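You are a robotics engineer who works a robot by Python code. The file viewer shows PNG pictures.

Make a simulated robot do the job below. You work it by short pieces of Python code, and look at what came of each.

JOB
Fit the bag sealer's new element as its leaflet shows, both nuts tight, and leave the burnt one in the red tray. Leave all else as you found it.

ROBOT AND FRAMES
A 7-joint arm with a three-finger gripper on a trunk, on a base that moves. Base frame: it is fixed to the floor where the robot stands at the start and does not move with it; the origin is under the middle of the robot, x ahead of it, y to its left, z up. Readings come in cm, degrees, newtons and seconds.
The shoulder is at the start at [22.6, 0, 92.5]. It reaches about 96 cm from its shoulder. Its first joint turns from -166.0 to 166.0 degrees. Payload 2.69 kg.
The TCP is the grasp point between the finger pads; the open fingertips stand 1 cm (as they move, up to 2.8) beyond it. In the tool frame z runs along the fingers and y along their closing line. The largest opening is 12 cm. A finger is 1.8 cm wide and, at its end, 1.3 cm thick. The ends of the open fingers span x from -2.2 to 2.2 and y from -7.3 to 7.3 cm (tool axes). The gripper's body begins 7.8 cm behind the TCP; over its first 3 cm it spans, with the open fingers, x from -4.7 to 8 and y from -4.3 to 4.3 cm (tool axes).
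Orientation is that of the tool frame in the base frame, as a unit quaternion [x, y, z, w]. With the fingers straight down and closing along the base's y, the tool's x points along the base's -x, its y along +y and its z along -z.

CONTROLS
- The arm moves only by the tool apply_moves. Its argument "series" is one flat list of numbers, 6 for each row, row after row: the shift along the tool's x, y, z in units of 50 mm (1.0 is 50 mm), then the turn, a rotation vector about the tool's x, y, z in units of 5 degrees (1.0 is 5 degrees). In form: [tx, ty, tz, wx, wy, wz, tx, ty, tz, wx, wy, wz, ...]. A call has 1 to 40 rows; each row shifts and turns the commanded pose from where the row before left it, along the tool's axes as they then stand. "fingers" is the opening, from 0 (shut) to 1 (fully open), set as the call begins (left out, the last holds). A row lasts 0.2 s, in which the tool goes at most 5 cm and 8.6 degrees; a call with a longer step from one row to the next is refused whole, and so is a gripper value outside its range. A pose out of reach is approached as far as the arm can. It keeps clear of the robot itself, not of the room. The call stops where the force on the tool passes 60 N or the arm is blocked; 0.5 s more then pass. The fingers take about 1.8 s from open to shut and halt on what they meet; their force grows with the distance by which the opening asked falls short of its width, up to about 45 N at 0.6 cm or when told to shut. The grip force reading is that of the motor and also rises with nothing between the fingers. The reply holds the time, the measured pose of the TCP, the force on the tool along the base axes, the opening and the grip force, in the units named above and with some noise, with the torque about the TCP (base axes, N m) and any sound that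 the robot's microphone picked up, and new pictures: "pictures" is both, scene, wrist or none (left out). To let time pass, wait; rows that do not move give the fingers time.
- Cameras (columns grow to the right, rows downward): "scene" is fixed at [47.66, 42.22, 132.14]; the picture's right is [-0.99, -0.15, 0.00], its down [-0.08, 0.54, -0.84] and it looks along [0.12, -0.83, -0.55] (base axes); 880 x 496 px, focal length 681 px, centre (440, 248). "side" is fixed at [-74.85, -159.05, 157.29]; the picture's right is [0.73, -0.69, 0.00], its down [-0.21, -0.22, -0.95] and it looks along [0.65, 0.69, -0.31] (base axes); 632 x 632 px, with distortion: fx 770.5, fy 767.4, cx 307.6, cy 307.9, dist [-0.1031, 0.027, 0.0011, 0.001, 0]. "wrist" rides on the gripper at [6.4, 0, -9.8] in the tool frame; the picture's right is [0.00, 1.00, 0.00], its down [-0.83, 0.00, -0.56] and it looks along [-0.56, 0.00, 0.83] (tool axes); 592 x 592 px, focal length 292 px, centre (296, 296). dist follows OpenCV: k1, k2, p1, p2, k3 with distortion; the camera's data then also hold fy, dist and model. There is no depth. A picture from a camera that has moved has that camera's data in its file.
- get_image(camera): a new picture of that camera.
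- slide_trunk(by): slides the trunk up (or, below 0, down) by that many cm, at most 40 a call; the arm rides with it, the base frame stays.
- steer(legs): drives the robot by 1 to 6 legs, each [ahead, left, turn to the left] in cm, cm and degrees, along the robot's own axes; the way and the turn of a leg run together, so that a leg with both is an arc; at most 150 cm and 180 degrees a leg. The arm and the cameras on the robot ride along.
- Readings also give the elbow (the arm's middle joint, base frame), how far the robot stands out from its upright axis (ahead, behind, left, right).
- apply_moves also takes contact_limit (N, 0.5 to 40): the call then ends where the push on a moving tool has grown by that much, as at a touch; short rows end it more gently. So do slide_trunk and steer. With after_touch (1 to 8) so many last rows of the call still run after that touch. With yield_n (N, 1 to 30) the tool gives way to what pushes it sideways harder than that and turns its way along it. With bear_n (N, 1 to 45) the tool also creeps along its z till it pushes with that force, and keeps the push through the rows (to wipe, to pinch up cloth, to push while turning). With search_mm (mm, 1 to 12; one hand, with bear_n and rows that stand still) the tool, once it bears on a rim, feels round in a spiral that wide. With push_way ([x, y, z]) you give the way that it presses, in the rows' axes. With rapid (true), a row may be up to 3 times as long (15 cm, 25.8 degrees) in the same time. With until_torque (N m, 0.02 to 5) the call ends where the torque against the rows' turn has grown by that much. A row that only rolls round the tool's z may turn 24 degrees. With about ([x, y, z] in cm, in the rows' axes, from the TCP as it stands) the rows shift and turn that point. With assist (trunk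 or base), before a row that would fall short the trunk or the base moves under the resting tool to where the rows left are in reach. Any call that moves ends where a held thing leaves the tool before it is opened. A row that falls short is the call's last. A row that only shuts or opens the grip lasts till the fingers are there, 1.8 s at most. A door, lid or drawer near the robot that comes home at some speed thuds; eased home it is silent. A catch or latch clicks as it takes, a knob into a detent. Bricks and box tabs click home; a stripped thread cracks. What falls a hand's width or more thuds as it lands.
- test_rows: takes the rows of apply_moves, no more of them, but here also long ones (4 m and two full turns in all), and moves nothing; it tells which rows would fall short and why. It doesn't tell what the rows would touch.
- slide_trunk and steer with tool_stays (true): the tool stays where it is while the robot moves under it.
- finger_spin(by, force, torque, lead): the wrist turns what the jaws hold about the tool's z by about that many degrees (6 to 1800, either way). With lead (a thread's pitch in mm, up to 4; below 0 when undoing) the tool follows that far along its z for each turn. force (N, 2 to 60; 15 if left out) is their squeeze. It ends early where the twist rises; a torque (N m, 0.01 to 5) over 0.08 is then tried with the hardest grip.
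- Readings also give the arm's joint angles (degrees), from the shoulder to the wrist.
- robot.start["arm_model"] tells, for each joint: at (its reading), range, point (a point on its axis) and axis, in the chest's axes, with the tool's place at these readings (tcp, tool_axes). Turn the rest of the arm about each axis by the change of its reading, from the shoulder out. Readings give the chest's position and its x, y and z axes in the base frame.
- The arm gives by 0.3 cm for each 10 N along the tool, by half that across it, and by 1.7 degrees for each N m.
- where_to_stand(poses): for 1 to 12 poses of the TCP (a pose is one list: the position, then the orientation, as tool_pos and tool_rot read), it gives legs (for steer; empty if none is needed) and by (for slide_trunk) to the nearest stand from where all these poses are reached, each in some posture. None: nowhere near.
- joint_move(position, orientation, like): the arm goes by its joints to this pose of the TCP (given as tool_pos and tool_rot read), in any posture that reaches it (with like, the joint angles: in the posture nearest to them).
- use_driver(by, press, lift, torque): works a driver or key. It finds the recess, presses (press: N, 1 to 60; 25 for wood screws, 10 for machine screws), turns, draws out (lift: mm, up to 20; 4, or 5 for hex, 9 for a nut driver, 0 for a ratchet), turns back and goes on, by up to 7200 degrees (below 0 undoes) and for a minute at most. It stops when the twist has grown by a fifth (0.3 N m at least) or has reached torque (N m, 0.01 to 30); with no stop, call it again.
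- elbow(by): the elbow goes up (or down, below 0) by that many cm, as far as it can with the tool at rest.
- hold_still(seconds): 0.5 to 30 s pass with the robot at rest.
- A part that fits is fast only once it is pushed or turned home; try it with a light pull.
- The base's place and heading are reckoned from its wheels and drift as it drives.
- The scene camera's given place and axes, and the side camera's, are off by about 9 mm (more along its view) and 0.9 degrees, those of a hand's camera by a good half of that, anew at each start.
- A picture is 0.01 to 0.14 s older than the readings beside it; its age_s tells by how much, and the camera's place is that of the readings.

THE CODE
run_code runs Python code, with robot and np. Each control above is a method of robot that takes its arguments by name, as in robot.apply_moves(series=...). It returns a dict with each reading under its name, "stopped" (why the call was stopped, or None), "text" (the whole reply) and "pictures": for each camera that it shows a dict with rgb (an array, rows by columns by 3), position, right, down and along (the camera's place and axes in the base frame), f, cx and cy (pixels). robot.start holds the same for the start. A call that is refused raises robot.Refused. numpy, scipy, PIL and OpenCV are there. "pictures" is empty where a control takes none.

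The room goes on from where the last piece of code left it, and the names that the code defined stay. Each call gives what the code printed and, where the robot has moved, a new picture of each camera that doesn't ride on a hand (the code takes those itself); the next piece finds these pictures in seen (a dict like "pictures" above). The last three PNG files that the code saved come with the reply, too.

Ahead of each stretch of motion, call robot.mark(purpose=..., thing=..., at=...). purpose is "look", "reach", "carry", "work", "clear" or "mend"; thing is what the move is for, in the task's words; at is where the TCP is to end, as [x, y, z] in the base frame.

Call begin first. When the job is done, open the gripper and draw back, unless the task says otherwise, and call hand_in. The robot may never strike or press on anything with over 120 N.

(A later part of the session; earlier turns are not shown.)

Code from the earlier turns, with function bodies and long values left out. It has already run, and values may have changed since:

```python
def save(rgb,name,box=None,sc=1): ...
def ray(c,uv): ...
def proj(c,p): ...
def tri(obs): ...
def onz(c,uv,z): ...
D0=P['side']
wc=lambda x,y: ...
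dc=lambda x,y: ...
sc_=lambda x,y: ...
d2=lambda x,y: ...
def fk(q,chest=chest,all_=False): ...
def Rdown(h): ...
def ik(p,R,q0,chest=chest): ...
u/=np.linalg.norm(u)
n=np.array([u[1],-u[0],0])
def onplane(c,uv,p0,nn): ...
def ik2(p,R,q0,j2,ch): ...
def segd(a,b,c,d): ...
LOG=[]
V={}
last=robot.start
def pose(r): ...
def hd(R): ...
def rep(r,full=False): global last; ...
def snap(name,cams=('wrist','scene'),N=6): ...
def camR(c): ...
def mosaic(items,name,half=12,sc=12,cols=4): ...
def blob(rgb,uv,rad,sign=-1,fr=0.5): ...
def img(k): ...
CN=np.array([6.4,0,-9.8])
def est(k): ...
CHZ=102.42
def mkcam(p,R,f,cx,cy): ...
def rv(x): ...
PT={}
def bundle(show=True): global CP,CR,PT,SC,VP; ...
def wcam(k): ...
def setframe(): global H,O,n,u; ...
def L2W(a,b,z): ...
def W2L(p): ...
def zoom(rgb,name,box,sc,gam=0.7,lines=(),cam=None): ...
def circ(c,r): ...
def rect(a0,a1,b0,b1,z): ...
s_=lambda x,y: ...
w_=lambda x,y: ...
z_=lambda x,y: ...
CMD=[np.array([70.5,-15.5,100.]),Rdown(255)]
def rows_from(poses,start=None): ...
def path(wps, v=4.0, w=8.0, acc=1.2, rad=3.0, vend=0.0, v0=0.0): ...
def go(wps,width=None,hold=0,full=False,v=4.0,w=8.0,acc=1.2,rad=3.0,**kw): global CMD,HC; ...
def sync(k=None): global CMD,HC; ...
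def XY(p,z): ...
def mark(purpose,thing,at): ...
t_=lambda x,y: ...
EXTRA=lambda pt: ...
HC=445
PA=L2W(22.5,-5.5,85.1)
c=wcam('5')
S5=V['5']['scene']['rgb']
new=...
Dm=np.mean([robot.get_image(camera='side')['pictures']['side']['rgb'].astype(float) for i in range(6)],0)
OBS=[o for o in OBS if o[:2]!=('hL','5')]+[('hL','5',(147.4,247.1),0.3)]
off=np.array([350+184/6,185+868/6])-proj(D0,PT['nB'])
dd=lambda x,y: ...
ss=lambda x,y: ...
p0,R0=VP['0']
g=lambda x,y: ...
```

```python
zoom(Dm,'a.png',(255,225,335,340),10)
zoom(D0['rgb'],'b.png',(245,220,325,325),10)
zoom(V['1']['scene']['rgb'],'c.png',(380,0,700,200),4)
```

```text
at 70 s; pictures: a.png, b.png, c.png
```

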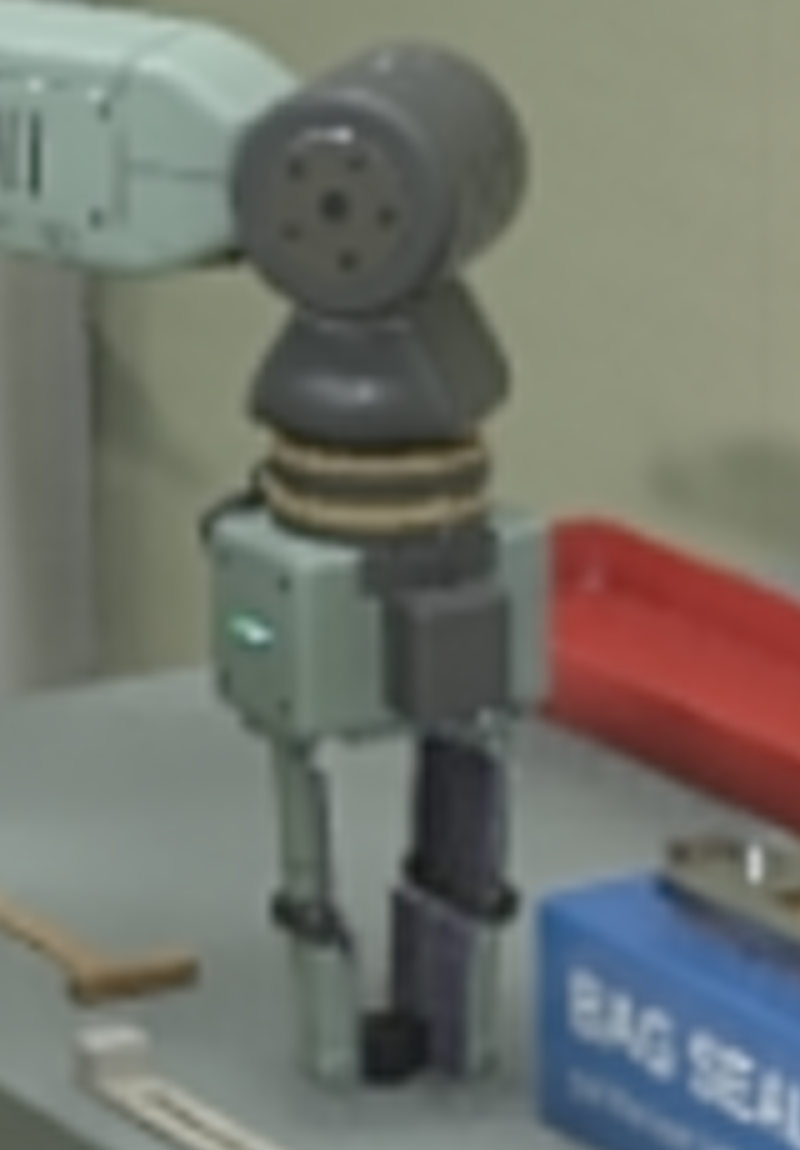

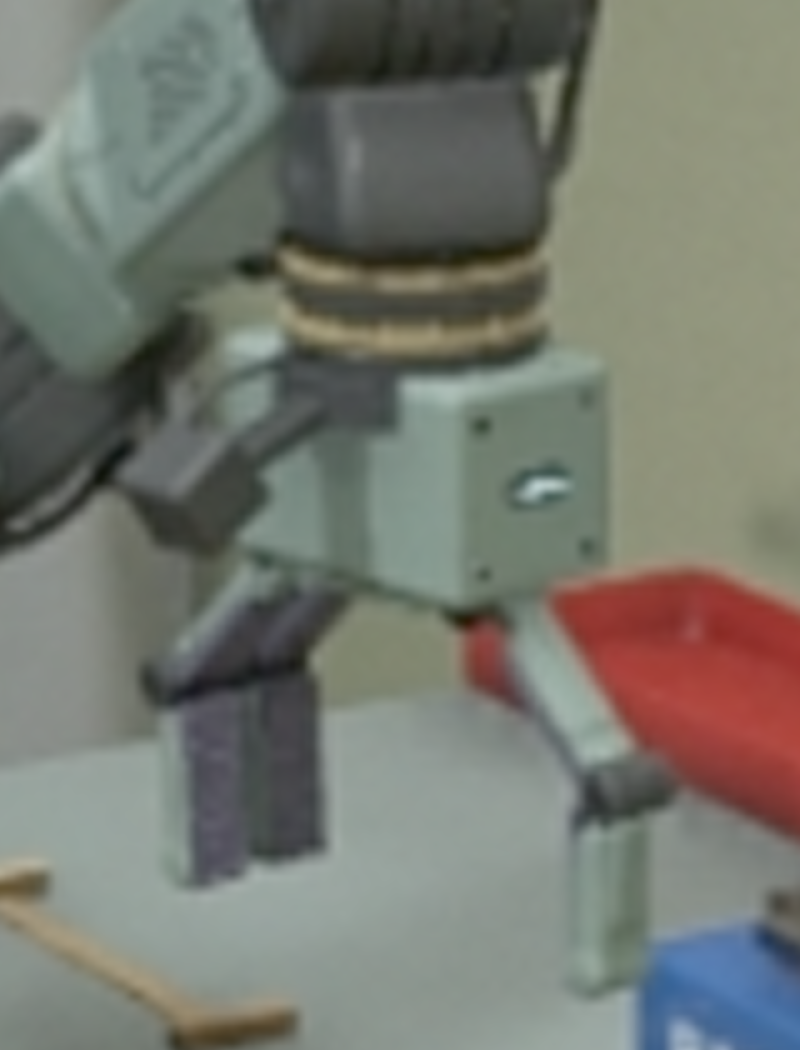

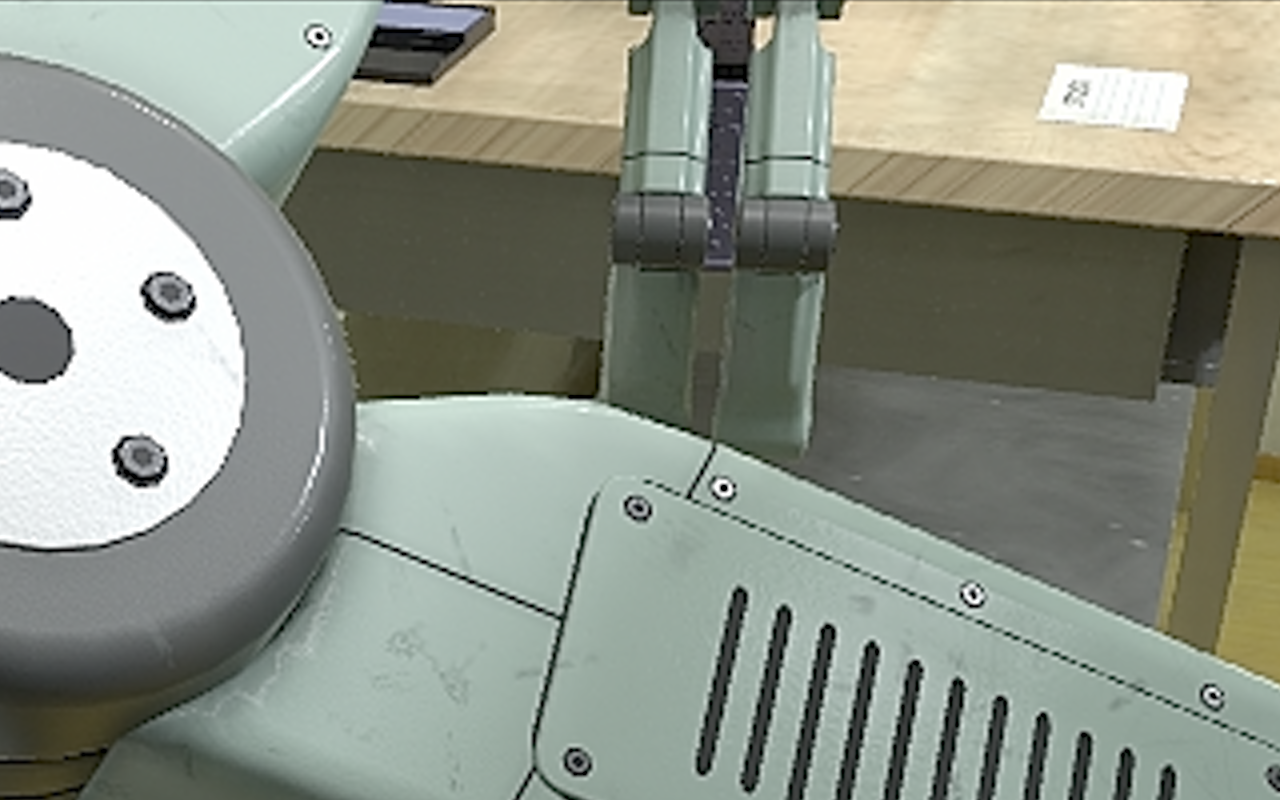

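```python
TC=0.
def RR(h,t=0): return rv(-n*t)@Rdown(h)
def path(wps,v=4.0,w=8.0,acc=1.2,rad=3.0,vend=0.0,v0=0.0):
    k=v/w
    Q=[np.r_[CMD[0],HC*k,TC*k]]+[np.r_[x[0],x[1]*k,(x[2] if len(x)>2 else 0)*k] for x in wps];pts=[Q[0]]
    for i in range(1,len(Q)-1):
        a,b=Q[i-1]-Q[i],Q[i+1]-Q[i];la,lb=np.linalg.norm(a),np.linalg.norm(b)
        ra,rb=min(rad,la*.45),min(rad,lb*.45);A,B=Q[i]+a/la*ra,Q[i]+b/lb*rb
        pts+=[(1-t)**2*A+2*t*(1-t)*Q[i]+t*t*B for t in np.linspace(0,1,20)]
    pts=np.array(pts+[Q[-1]]);s=np.r_[0,np.cumsum(np.linalg.norm(np.diff(pts,axis=0),axis=1))];L=s[-1]
    ss=np.linspace(0,L,2001);sm=(ss[1:]+ss[:-1])/2
    vv=np.minimum(v,np.minimum(np.sqrt(v0**2+2*acc*sm),np.sqrt(vend**2+2*acc*(L-sm))));T=np.r_[0,np.cumsum(np.diff(ss)/vv)]
    N=max(1,int(np.ceil(T[-1])));si=np.interp(np.arange(1,N+1)*T[-1]/N,T,ss)
    X=np.array([np.interp(si,s,pts[:,j]) for j in range(5)]).T
    return [(x[:3],RR(x[3]/k,x[4]/k)) for x in X]
def rep(r,full=False):
    global last
    last=r;LOG.append(r);p,R=pose(r)
    if full: print(r['text'])
    else:
        print('t',r['time_s'],'p',p,'h %.2f'%hd(R),'tilt',np.degrees([R[:,2]@u,R[:,2]@n]).round(2),'F',r['force'],'T',r['torque'],'w',r['grip_width'],'ff',r['finger_force'],'stop',r['stopped'],'q',r['joint angles'])
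        for k in r:
            if k not in robot.start and k!='pictures' and not k.startswith(('joints allow','stopped')): print('   ',k,r[k])
    return r
def go(wps,width=None,hold=0,pre=0,full=False,v=4.0,w=8.0,acc=1.2,rad=3.0,**kw):
    global CMD,HC,TC
    ps=[tuple(CMD)]*pre+(path(wps,v,w,acc,rad) if wps else [])
    ps+= [ps[-1] if ps else tuple(CMD)]*hold
    assert len(ps)<=40,len(ps)
    if width is not None: kw['fingers']=width/12
    rows=[0.0 if abs(x)<1e-9 else x for x in rows_from(ps)]
    r=robot.apply_moves(series=rows,**kw);rep(r,full)
    CMD=[ps[-1][0].copy(),ps[-1][1].copy()]
    if wps: HC=wps[-1][1];TC=wps[-1][2] if len(wps[-1])>2 else 0.
    p,R=pose(r);pf,Rf=fk(r['joint angles'],np.array([12.6,0,CHZ]));p=(p*.7+pf)/1.7
    print('   rows',len(ps),'local',W2L(p),'err',p-CMD[0],'dh %.2f %.2f'%((hd(R)-HC+180)%360-180,(hd(Rf)-HC+180)%360-180))
    if r['stopped']: CMD[0][2]=p[2]
    return r
CHZ=102.5
NUTA_PARK=VP['5'][0].copy()
CMD[0][2]=85.12
mark('clear','left nut',XY(CMD[0],97.5))
go([],width=3.8,pre=1)
GB=XY(PT['nB'],91.47)-2.15*RR(292,4)[:,2]
mark('reach','right nut',GB)
go([(XY(CMD[0],98),HC-4),(L2W(-9.8,0,98.5),348,4)],v=4,acc=1.0,rad=4)
snap('6');c=wcam('6')
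zoom(c['rgb'],'a.png',(0,0,592,592),2,lines=[circ(PT['nB'],1.3),[L2W(-16.2,-.55,103.75),L2W(-16.2,.55,103.75),L2W(-16.6,.55,106)]],cam=c)
```

```text
t 70.3 p [65.7  -4.09 85.07] h 78.23 tilt [ 0.14 -0.18] F [0.0, -0.4, 0.2] T [0.01, -0.01, 0.0] w 3.78 ff 0.1 stop None q [-53.6, 102.5, 88.2, 116.6, 77.8, 86.1, -141.0]
    mean force [-0.08, -0.19, -0.05]
   rows 1 local [22.52 -5.49 85.08] err [ 0.01  0.02 -0.04] dh 0.05 0.05
t 75.0 p [ 64.65 -36.83  98.62] h 348.28 tilt [-4.03 -0.04] F [-0.2, 0.7, 0.3] T [0.01, 0.02, 0.03] w 3.78 ff 0.0 stop None q [-4.0, 106.7, 79.0, 83.2, 73.0, 98.7, -71.1]
   rows 21 local [-9.69  0.12 98.66] err [0.14 0.08 0.16] dh 0.28 0.32
at 75 s; pictures: scene, side, a.png
```

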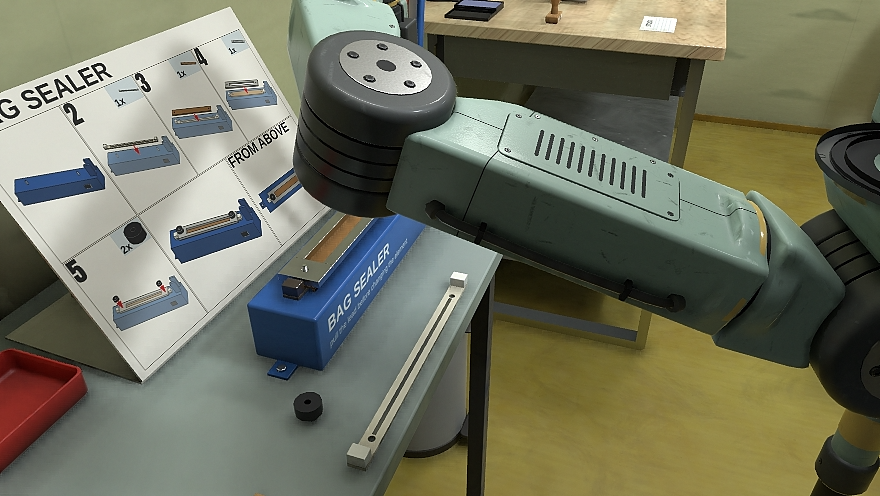

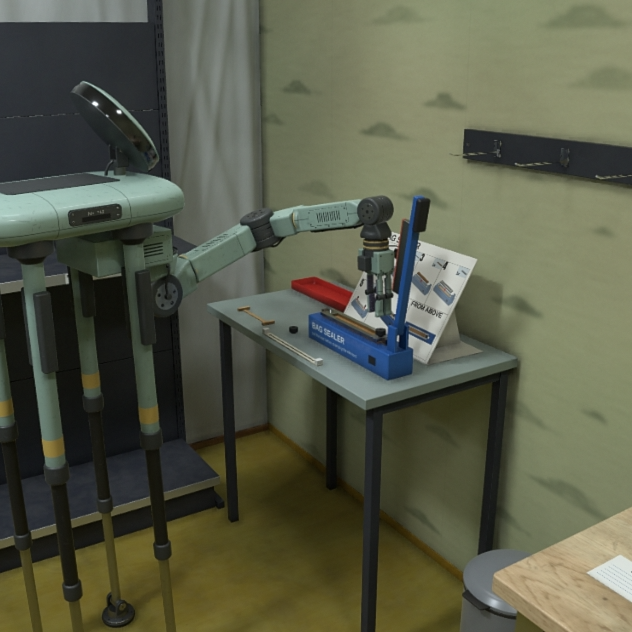

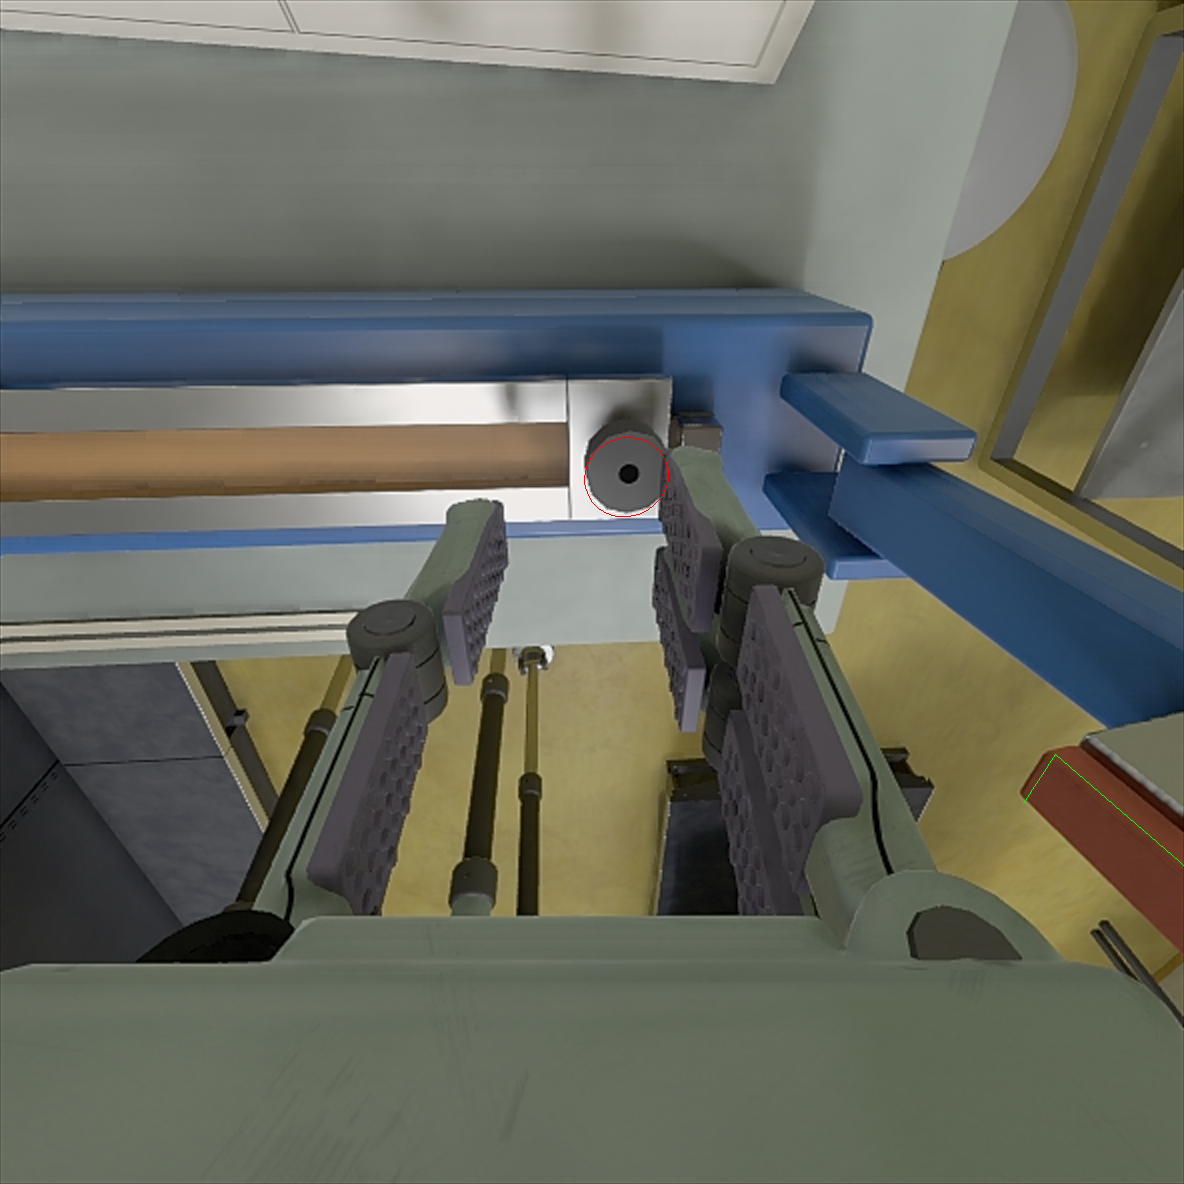

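```python
OBS.append(('nB','6',tuple(blob(c['rgb'],(314.4,236.9),9)[0]),0.3));print(OBS[-1])
bundle(False);setframe();print(H,PT['nA'],PT['nB'],CP)
def sync(k=None):
    global CMD,HC
    p,R=(VP[k] if k in VP else est(k)) if k else pose(last);CMD=[p.copy(),R.copy()];HC=HC+(hd(R)-HC+180)%360-180
sync('6')
GB=XY(PT['nB'],91.47)-2.15*RR(292,4)[:,2]
go([(GB-2.2*RR(292,4)[:,2],300,4),(GB,H+360-146,4)],v=2,w=7,acc=0.4,rad=1.5)
snap('7');c=wcam('7');p,R=est('7');print('nut in tool',R.T@(PT['nB']-p))
print(proj(c,PT['nB']),blob(c['rgb'],proj(c,PT['nB']),13))
zoom(c['rgb'],'a.png',(0,0,592,592),2,lines=[circ(PT['nB'],1.3)],cam=c)
```

```text
('nB', '6', (np.float64(314.510675), np.float64(236.9413)), 0.3)
78.473386638666 [ 68.84 -16.09  92.11] [ 64.24 -38.63  92.08] [  6.94   0.23 -10.24]
t 77.9 p [ 64.18 -38.65  93.47] h 292.34 tilt [-4.02 -0.17] F [0.2, -0.1, -0.3] T [0.01, 0.02, 0.01] w 3.78 ff 0.1 stop None q [-1.9, 99.4, 78.8, 85.2, 80.0, 97.9, -17.7]
   rows 14 local [-11.53  -0.08  93.47] err [-0.11 -0.16 -0.15] dh -0.14 -0.05
nut in tool [-0.05 -0.11  1.4 ]
[288.17 282.44] (array([289.48, 280.87]), np.float64(13.023036751553033))
at 78 s; pictures: scene, side, a.png
```

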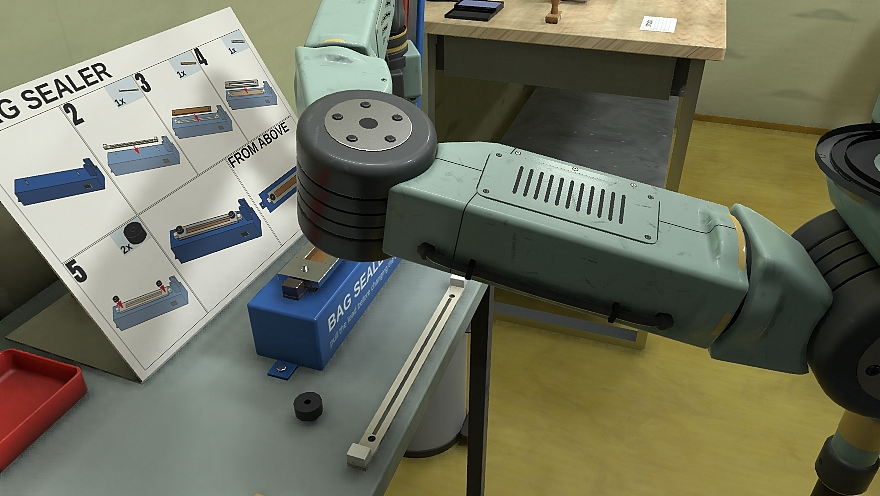

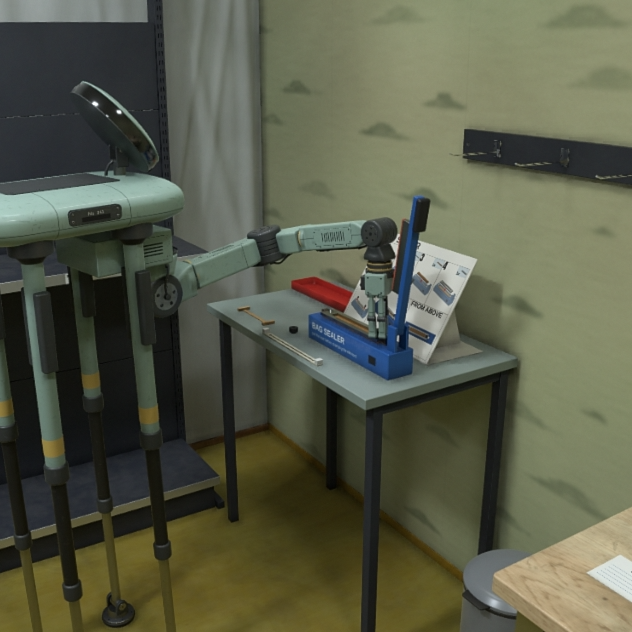

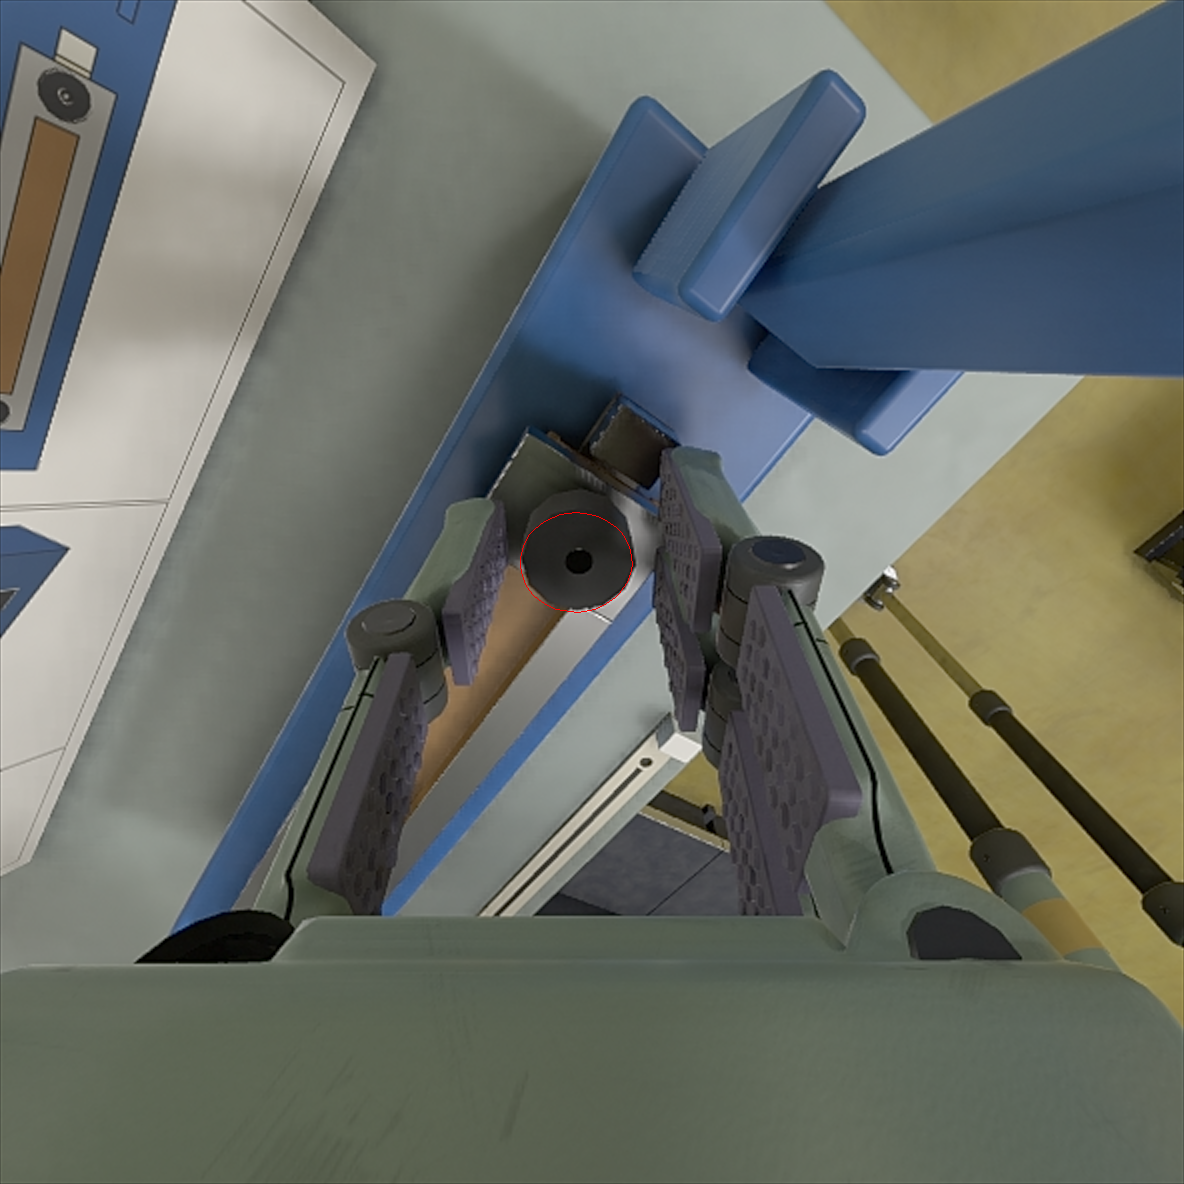

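```python
sync('7')
def raw(rows,width=None,quiet=False,**kw):
    global CMD,HC,last
    if width is not None: kw['fingers']=width/12
    rows=np.array(rows,float)
    r=robot.apply_moves(series=[float(x) for x in (rows/5).ravel()],**kw)
    if quiet: last=r;LOG.append(r)
    else: rep(r)
    for x in rows:
        CMD=[CMD[0]+CMD[1]@x[:3],CMD[1]@rv(x[3:])];HC-=x[5]
    return r
Z=[0,0,0,0,0,0]
roll=lambda a:[0,0,0,0,0,a]
mark('work','right nut',GB+[0,0,0.9])
r=raw([[-0.02,-0.08,-0.08,0,0,0],Z,Z],width=1.9)
r=raw([roll(-1),roll(-1.5),roll(-1.5)],until_torque=1.2)
```

```text
t 78.6 p [ 64.38 -38.55  93.6 ] h 292.43 tilt [-4.02 -0.16] F [-1.2, 1.7, 0.0] T [0.05, -0.02, 0.05] w 2.64 ff 17.7 stop None q [-2.0, 99.5, 78.7, 85.0, 79.9, 98.1, -17.5]
    mean force [-1.08, 0.23, 0.16]
t 79.5 p [ 64.37 -38.54  93.6 ] h 295.90 tilt [-4.1   0.17] F [1.0, -3.6, -0.7] T [0.02, 0.02, -0.13] w 2.61 ff 43.9 stop None q [-2.2, 99.7, 78.9, 85.5, 79.9, 97.6, -21.1]
at 79 s; pictures: scene, side
```

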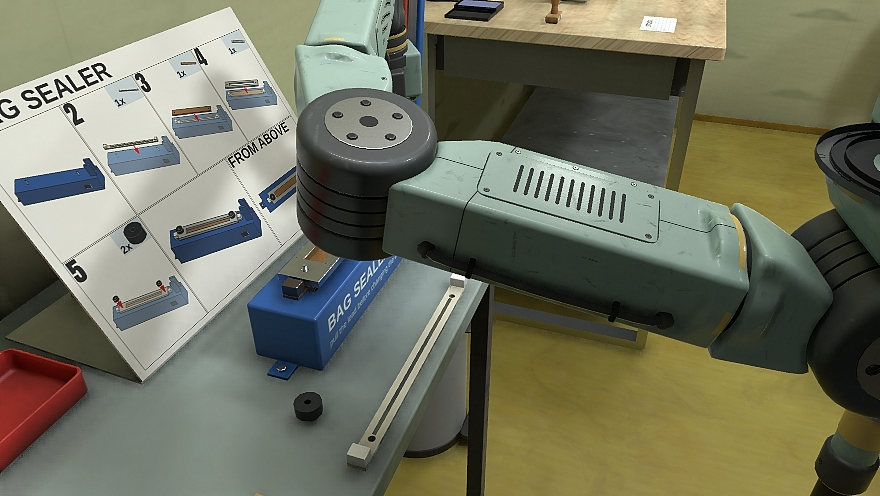

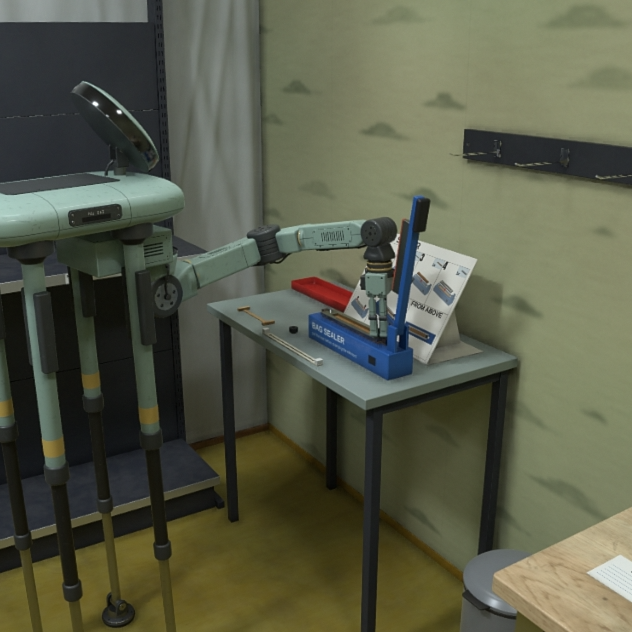

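```python
r=raw([roll(-a) for a in [6,12,16,18,18,18,18,17,13,6]],until_torque=0.5)
snap('8');c=wcam('8');p,R=est('8');print(p,hd(R),'nut in tool',R.T@(PT['nB']-p))
print(proj(c,PT['nB']),blob(c['rgb'],(291,280),13))
zoom(c['rgb'],'a.png',(190,160,410,380),4,lines=[circ(PT['nB'],1.3)],cam=c)
zoom(robot.get_image(camera='side')['pictures']['side']['rgb'],'b.png',(330,185,450,385),5)
```

```text
t 81.8 p [ 64.19 -38.48  93.61] h 78.30 tilt [-3.72  0.21] F [-2.3, 5.7, 1.5] T [0.03, -0.14, -0.02] w 2.61 ff 42.1 stop None q [-3.1, 108.1, 87.8, 85.6, 71.1, 89.7, -161.7]
[ 64.14 -38.48  93.56] 78.31262630766865 nut in tool [-0.03  0.12  1.48]
[293.08 281.09] (array([291.47, 281.84]), np.float64(12.383286626297606))
at 82 s; pictures: scene, side, a.png, b.png
```

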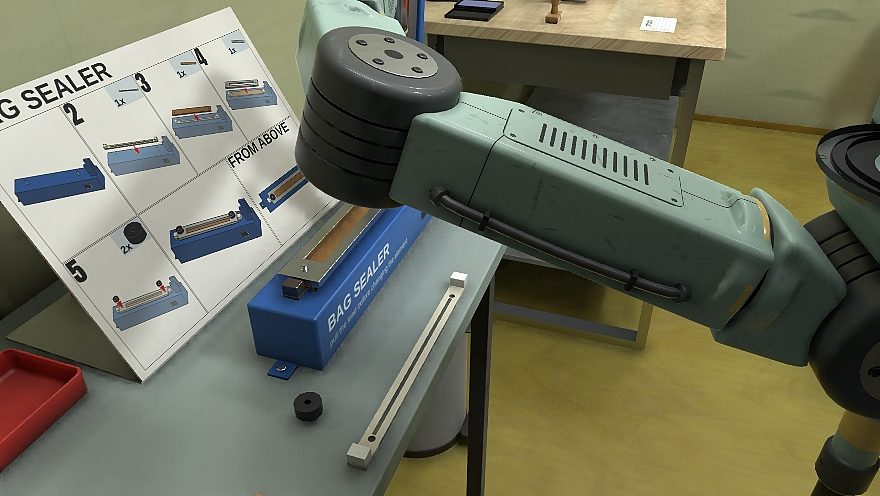

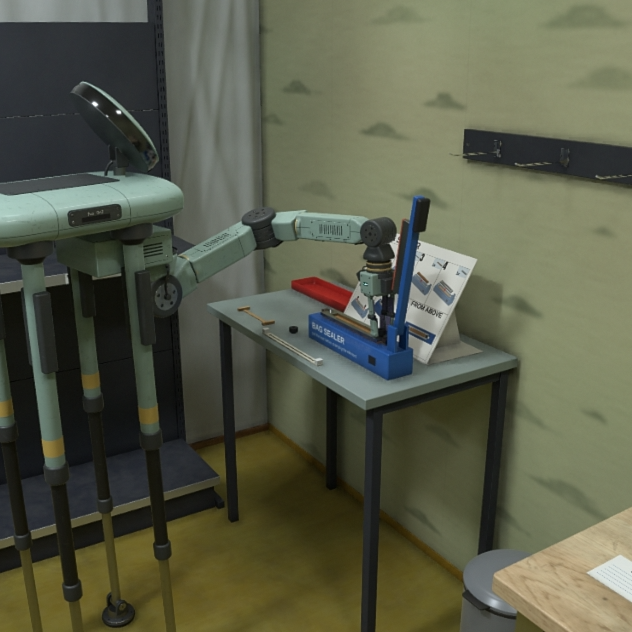

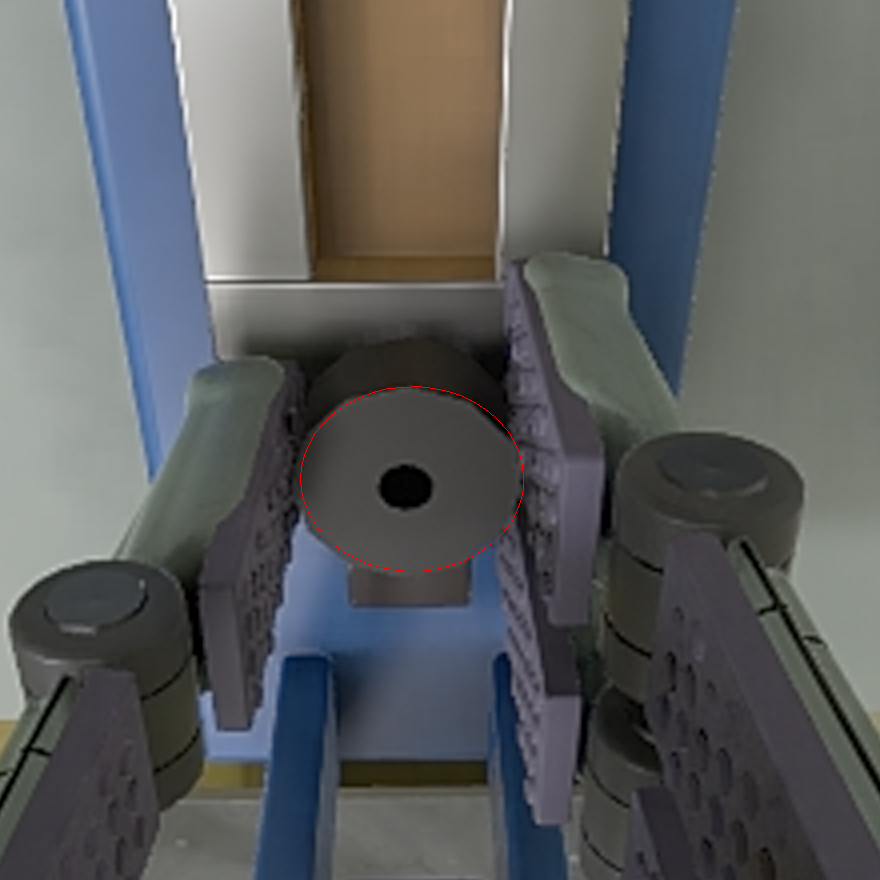

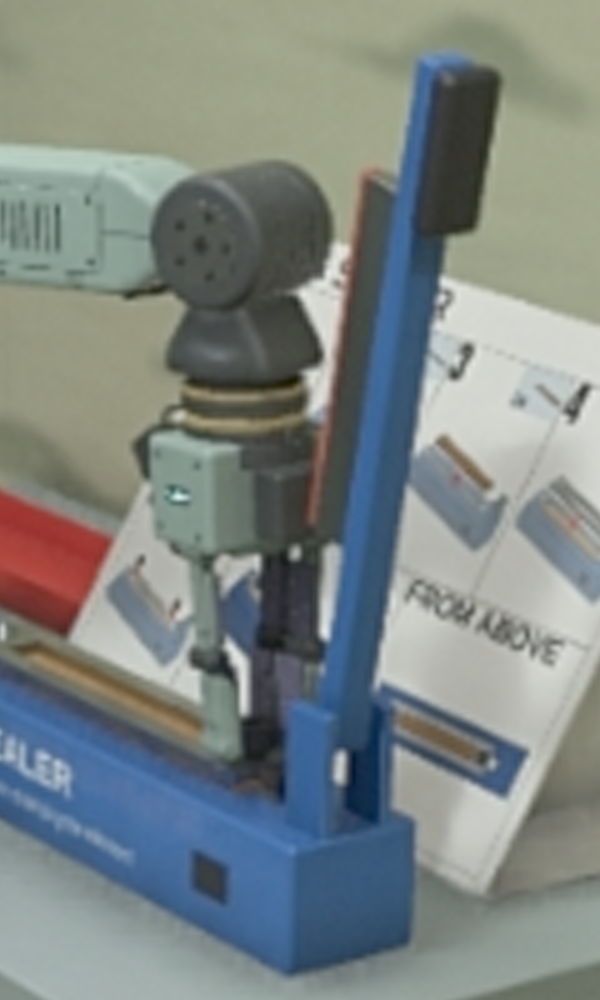

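```python
ST=[14,23,24,24,24,23,14];print(sum(ST))
def undo_stroke(shift=(0,0,-0.045)):
    r=raw([Z]+[roll(a) for a in ST]+[list(shift)+[0,0,0]],width=3.5,quiet=True)
    assert not r['stopped'],r['text']
    h0=hd(pose(r)[1]);assert 289<h0<296,h0
    r=raw([Z]+[roll(-a) for a in ST],width=2.33)
    assert not r['stopped'],r['text']
    c=robot.get_image(camera='wrist')['pictures']['wrist'];print('   start h %.1f'%h0,blob(c['rgb'],(291,281),13)[0])
    return r
undo_stroke(tuple(RR(292.4,4).T@np.array([-0.02,0.02,0.045])))
for i in range(3): undo_stroke()
snap('9',('wrist',));c=wcam('9')
zoom(c['rgb'],'a.png',(190,160,410,380),4,lines=[circ(PT['nB'],1.3)],cam=c)
```

```text
146
t 86.9 p [ 64.22 -38.55  93.53] h 78.47 tilt [-3.99 -0.  ] F [-2.8, 4.3, -0.4] T [0.05, -0.14, -0.05] w 2.59 ff 13.3 stop None q [-3.3, 108.3, 88.3, 85.6, 70.5, 89.2, -161.5]
   start h 292.2 [291.18 283.64]
t 92.1 p [ 64.21 -38.46  93.99] h 78.55 tilt [-3.9   0.07] F [0.7, 3.6, 2.3] T [0.02, -0.15, -0.05] w 2.61 ff 16.2 stop None q [-3.2, 108.9, 88.5, 85.4, 70.0, 89.2, -161.4]
   start h 292.2 [291.31 280.43]
t 97.0 p [ 64.09 -38.54  93.76] h 77.98 tilt [-4.06  0.07] F [-0.9, 1.3, 0.8] T [0.0, -0.16, -0.01] w 2.59 ff 13.8 stop None q [-3.3, 109.3, 89.1, 85.7, 69.7, 88.3, -161.1]
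   start h 291.9 [291.08 281.81]
t 101.5 p [ 64.16 -38.45  93.51] h 78.15 tilt [-4.08 -0.09] F [-2.1, 1.7, 0.4] T [0.08, -0.13, -0.03] w 2.58 ff 15.0 stop None q [-3.1, 108.7, 88.6, 85.2, 70.1, 89.1, -161.1]
   start h 292.2 [290.76 281.92]
at 102 s; pictures: scene, side, a.png
```

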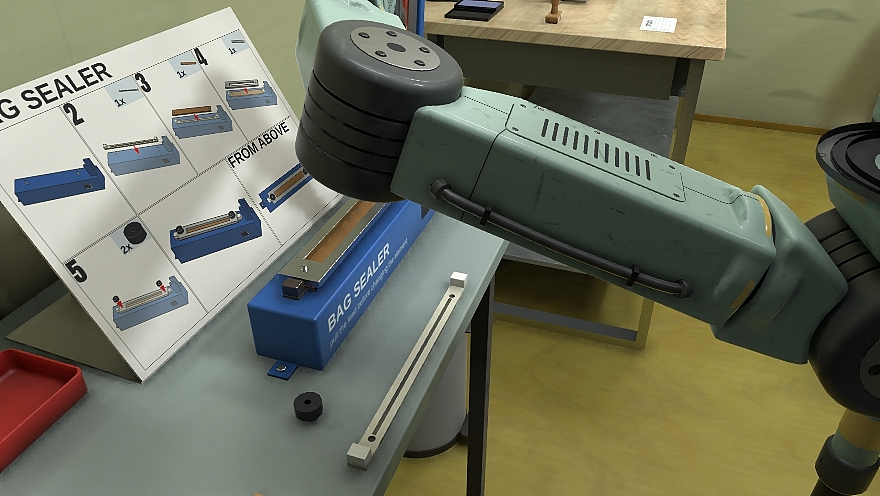

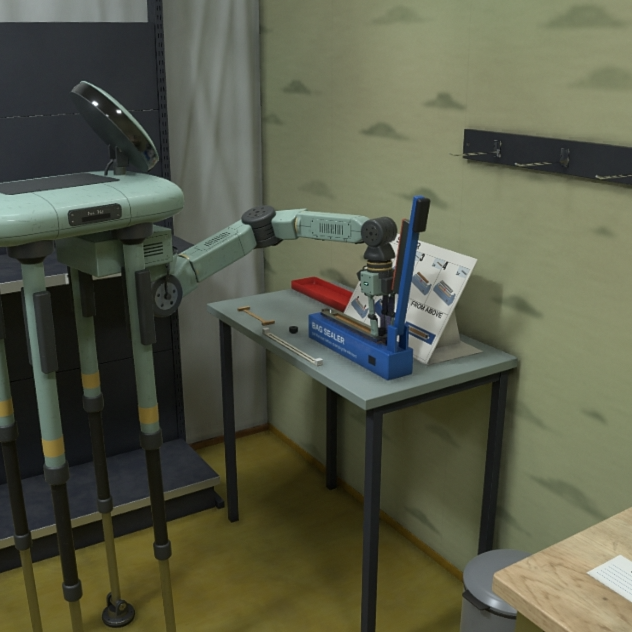

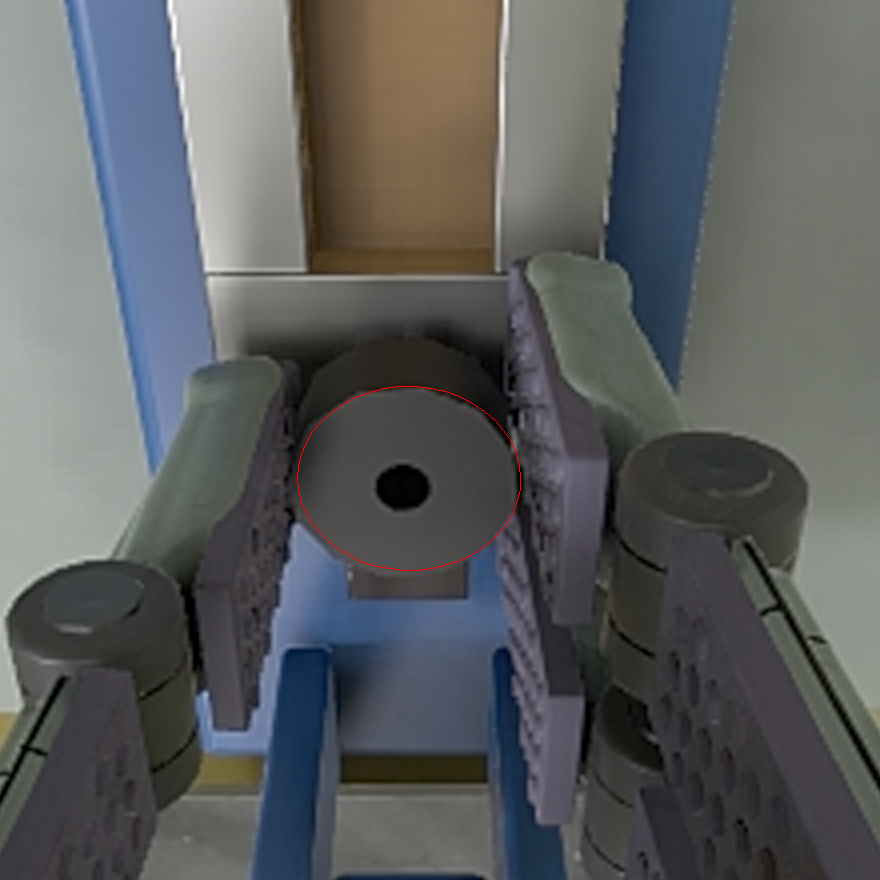

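```python
for r in LOG[-16:]:
    pf,Rf=fk(r['joint angles'],np.array([12.6,0,CHZ]))
    print(r['time_s'],r['tool_pos'],pf,'%.2f %.2f'%(hd(pose(r)[1]),hd(Rf)),r['chest position'],r['trunk travel left (down, up)'],r['grip_width'],r['force'])
print(CMD[0],est('9')[0],V['9']['wrist']['position']-est('9')[1]@CN,V['9']['wrist']['age_s'])
```

```text
67.8 [65.66, -4.25, 85.63] [65.78 -4.28 85.57] 78.23 78.25 [12.65, 0.06, 102.6] [-60.2, 1.1] 2.59 [0.2, 0.2, -0.9]
69.5 [65.7, -4.09, 85.07] [65.73 -4.22 85.13] 78.23 78.24 [12.65, 0.06, 102.59] [-60.2, 1.1] 2.59 [-0.2, -0.4, 0.5]
70.3 [65.7, -4.09, 85.07] [65.71 -4.24 85.09] 78.23 78.24 [12.65, 0.06, 102.6] [-60.2, 1.1] 3.78 [0.0, -0.4, 0.2]
75.0 [64.65, -36.83, 98.62] [ 64.61 -36.87  98.7 ] 348.28 348.32 [12.65, 0.07, 102.6] [-60.2, 1.1] 3.78 [-0.2, 0.7, 0.3]
77.9 [64.18, -38.65, 93.47] [ 64.14 -38.64  93.46] 292.34 292.42 [12.65, 0.05, 102.59] [-60.2, 1.1] 3.78 [0.2, -0.1, -0.3]
78.6 [64.38, -38.55, 93.6] [ 64.28 -38.5   93.61] 292.43 292.47 [12.64, 0.06, 102.59] [-60.2, 1.1] 2.64 [-1.2, 1.7, 0.0]
79.5 [64.37, -38.54, 93.6] [ 64.2  -38.53  93.59] 295.90 295.82 [12.66, 0.04, 102.59] [-60.2, 1.1] 2.61 [1.0, -3.6, -0.7]
81.8 [64.19, -38.48, 93.61] [ 64.15 -38.5   93.58] 78.30 78.27 [12.6, -0.02, 102.51] [-60.2, 1.1] 2.61 [-2.3, 5.7, 1.5]
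84.7 [64.17, -38.6, 93.59] [ 64.17 -38.59  93.75] 292.18 292.17 [12.51, -0.02, 102.36] [-60.2, 1.1] 3.44 [0.0, -0.7, -0.4]
86.9 [64.22, -38.55, 93.53] [ 64.19 -38.4   93.4 ] 78.47 78.43 [12.6, 0.04, 102.55] [-60.2, 1.1] 2.59 [-2.8, 4.3, -0.4]
89.8 [64.26, -38.47, 93.81] [ 64.3  -38.48  93.68] 292.18 292.27 [12.59, 0.03, 102.58] [-60.3, 1.0] 3.55 [0.4, -0.1, 0.6]
92.1 [64.21, -38.46, 93.99] [ 64.18 -38.41  93.72] 78.55 78.45 [12.6, 0.04, 102.59] [-60.3, 1.0] 2.61 [0.7, 3.6, 2.3]
94.8 [64.14, -38.57, 93.81] [ 64.2 -38.5  93.6] 291.93 291.91 [12.61, 0.04, 102.59] [-60.3, 1.0] 3.53 [-0.2, -0.8, -0.1]
97.0 [64.09, -38.54, 93.76] [ 64.18 -38.49  93.55] 77.98 78.15 [12.6, 0.03, 102.59] [-60.3, 1.0] 2.59 [-0.9, 1.3, 0.8]
99.3 [64.28, -38.33, 93.79] [ 64.24 -38.44  93.76] 292.18 292.25 [12.59, 0.02, 102.5] [-60.3, 1.0] 3.53 [0.2, 0.9, -0.3]
101.5 [64.16, -38.45, 93.51] [ 64.27 -38.49  93.56] 78.15 78.28 [12.58, 0.05, 102.55] [-60.3, 1.0] 2.58 [-2.1, 1.7, 0.4]
[ 64.24 -38.54  93.74] [ 64.19 -38.48  93.58] [ 64.12 -38.5   93.64] 0.108
at 102 s; pictures: none, as the robot has not moved
```

```python
for i in range(2): undo_stroke((0,0,-0.05))
nst=7;sh=-0.05
for i in range(5):
    undo_stroke((0,0,sh));nst+=1
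    r=raw([[0,0,-0.25,0,0,0],Z,Z,Z],width=2.0)
    if r['mean force'][2]>-2.0: break
    sh=0.2
print(nst)
snap('10',('wrist',));c=wcam('10');print(blob(c['rgb'],(291,281),13))
zoom(c['rgb'],'a.png',(190,160,410,380),4,lines=[circ(PT['nB'],1.3)],cam=c)
```

```text
t 106.6 p [ 64.28 -38.48  93.88] h 78.13 tilt [-4.04  0.23] F [-2.8, 0.9, 0.6] T [-0.08, -0.04, -0.04] w 2.58 ff 15.2 stop None q [-3.1, 109.4, 89.0, 85.4, 69.6, 88.6, -161.1]
   start h 292.2 [290.74 280.03]
t 111.2 p [ 64.3  -38.44  93.9 ] h 78.46 tilt [-4.21  0.26] F [-0.4, 0.0, 0.1] T [0.05, -0.11, -0.01] w 2.6 ff 14.8 stop None q [-3.3, 109.0, 88.3, 85.4, 69.8, 89.0, -161.3]
   start h 292.2 [291.07 280.39]
t 115.8 p [ 64.12 -38.49  94.06] h 78.13 tilt [-4.04  0.23] F [-2.2, 0.9, 2.9] T [-0.02, -0.1, -0.03] w 2.59 ff 17.4 stop None q [-3.1, 108.7, 88.0, 85.3, 70.4, 89.6, -161.3]
   start h 292.1 [290.95 278.09]
t 116.7 p [ 64.12 -38.49  94.06] h 78.30 tilt [-4.06  0.08] F [-2.7, 0.2, -1.7] T [-0.03, -0.03, -0.06] w 2.59 ff 34.9 stop None q [-3.1, 108.7, 88.0, 85.2, 70.4, 89.6, -161.4]
    mean force [-3.02, 0.28, -1.82]
8
(array([290.87, 278.03]), np.float64(12.444185776032683))
at 117 s; pictures: scene, side, a.png
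```

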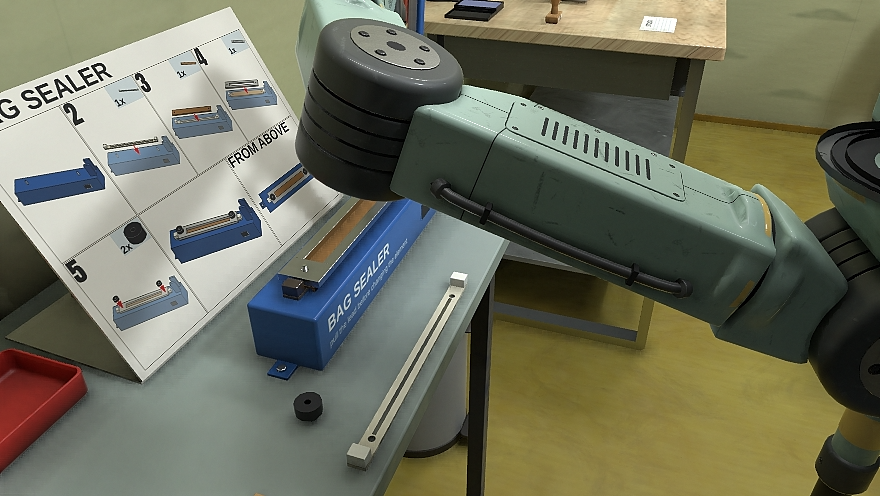

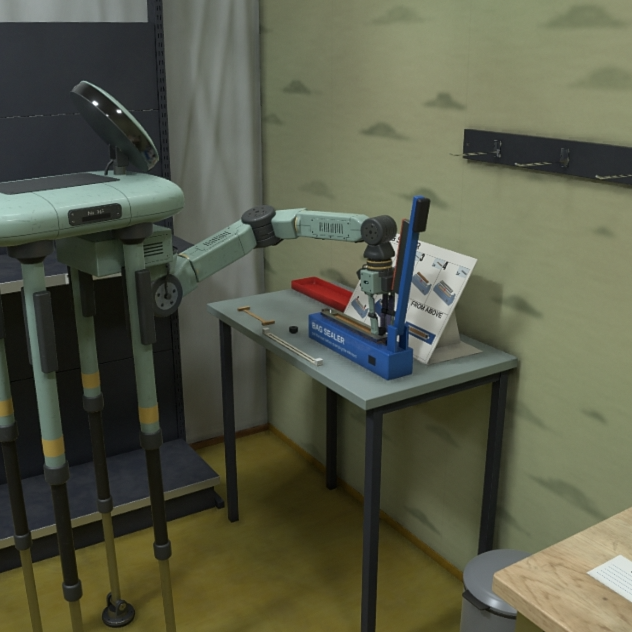

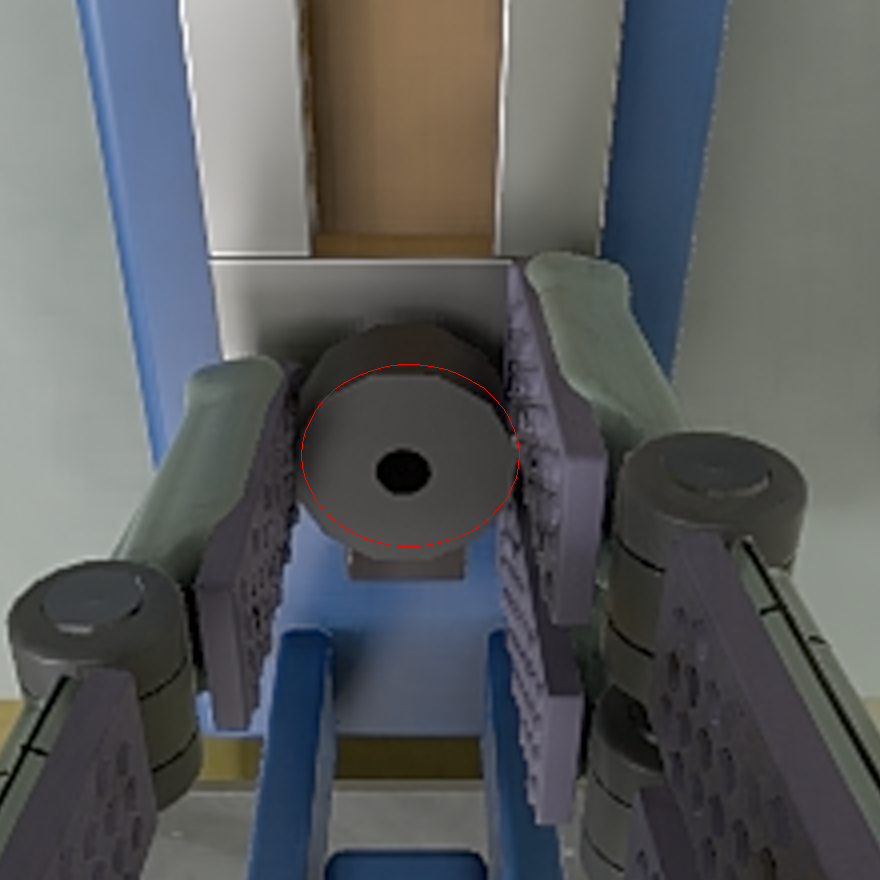

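```python
sh=0.35
for i in range(4):
    r0=undo_stroke((0,0,sh));nst+=1
    r=raw([[0,0,-0.3,0,0,0],Z,Z,Z],width=2.0)
    if r['mean force'][2]>-1.2: break
    sh=0.26
print(nst)
snap('10',('wrist',));c=wcam('10');print(blob(c['rgb'],(291,281),13))
zoom(c['rgb'],'a.png',(190,160,410,380),4,lines=[circ(PT['nB'],1.3)],cam=c)
```

```text
t 121.9 p [ 64.18 -38.54  93.85] h 78.47 tilt [-3.77 -0.27] F [-5.3, 6.7, 0.1] T [0.11, 0.0, -0.03] w 2.58 ff 12.8 stop None q [-2.9, 108.6, 88.5, 85.0, 70.1, 89.5, -161.2]
   start h 292.2 [290.72 284.09]
t 122.7 p [ 64.17 -38.54  93.85] h 78.89 tilt [-3.86 -0.33] F [-1.8, 3.1, -6.4] T [0.1, -0.01, 0.0] w 2.58 ff 33.7 stop None q [-3.1, 108.7, 88.4, 85.2, 70.0, 89.4, -161.7]
    mean force [-1.73, 3.3, -6.07]
t 128.1 p [ 64.28 -38.35  93.86] h 78.29 tilt [-4.19  0.42] F [0.5, -0.1, 0.4] T [-0.03, -0.03, -0.01] w 2.65 ff 11.8 stop None q [-3.4, 108.9, 88.5, 85.8, 70.2, 88.7, -161.5]
   start h 292.2 [291.82 284.42]
t 128.9 p [ 64.35 -38.31  94.01] h 78.48 tilt [-4.34 -0.29] F [0.6, 0.9, 0.3] T [0.01, -0.01, 0.07] w 2.65 ff 33.5 stop None q [-3.3, 108.9, 88.2, 85.0, 69.7, 89.2, -160.9]
    mean force [-0.43, -0.12, 0.07]
10
(array([291.81, 284.45]), np.float64(12.530217530440353))
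at 129 s; pictures: scene, side, a.png
```

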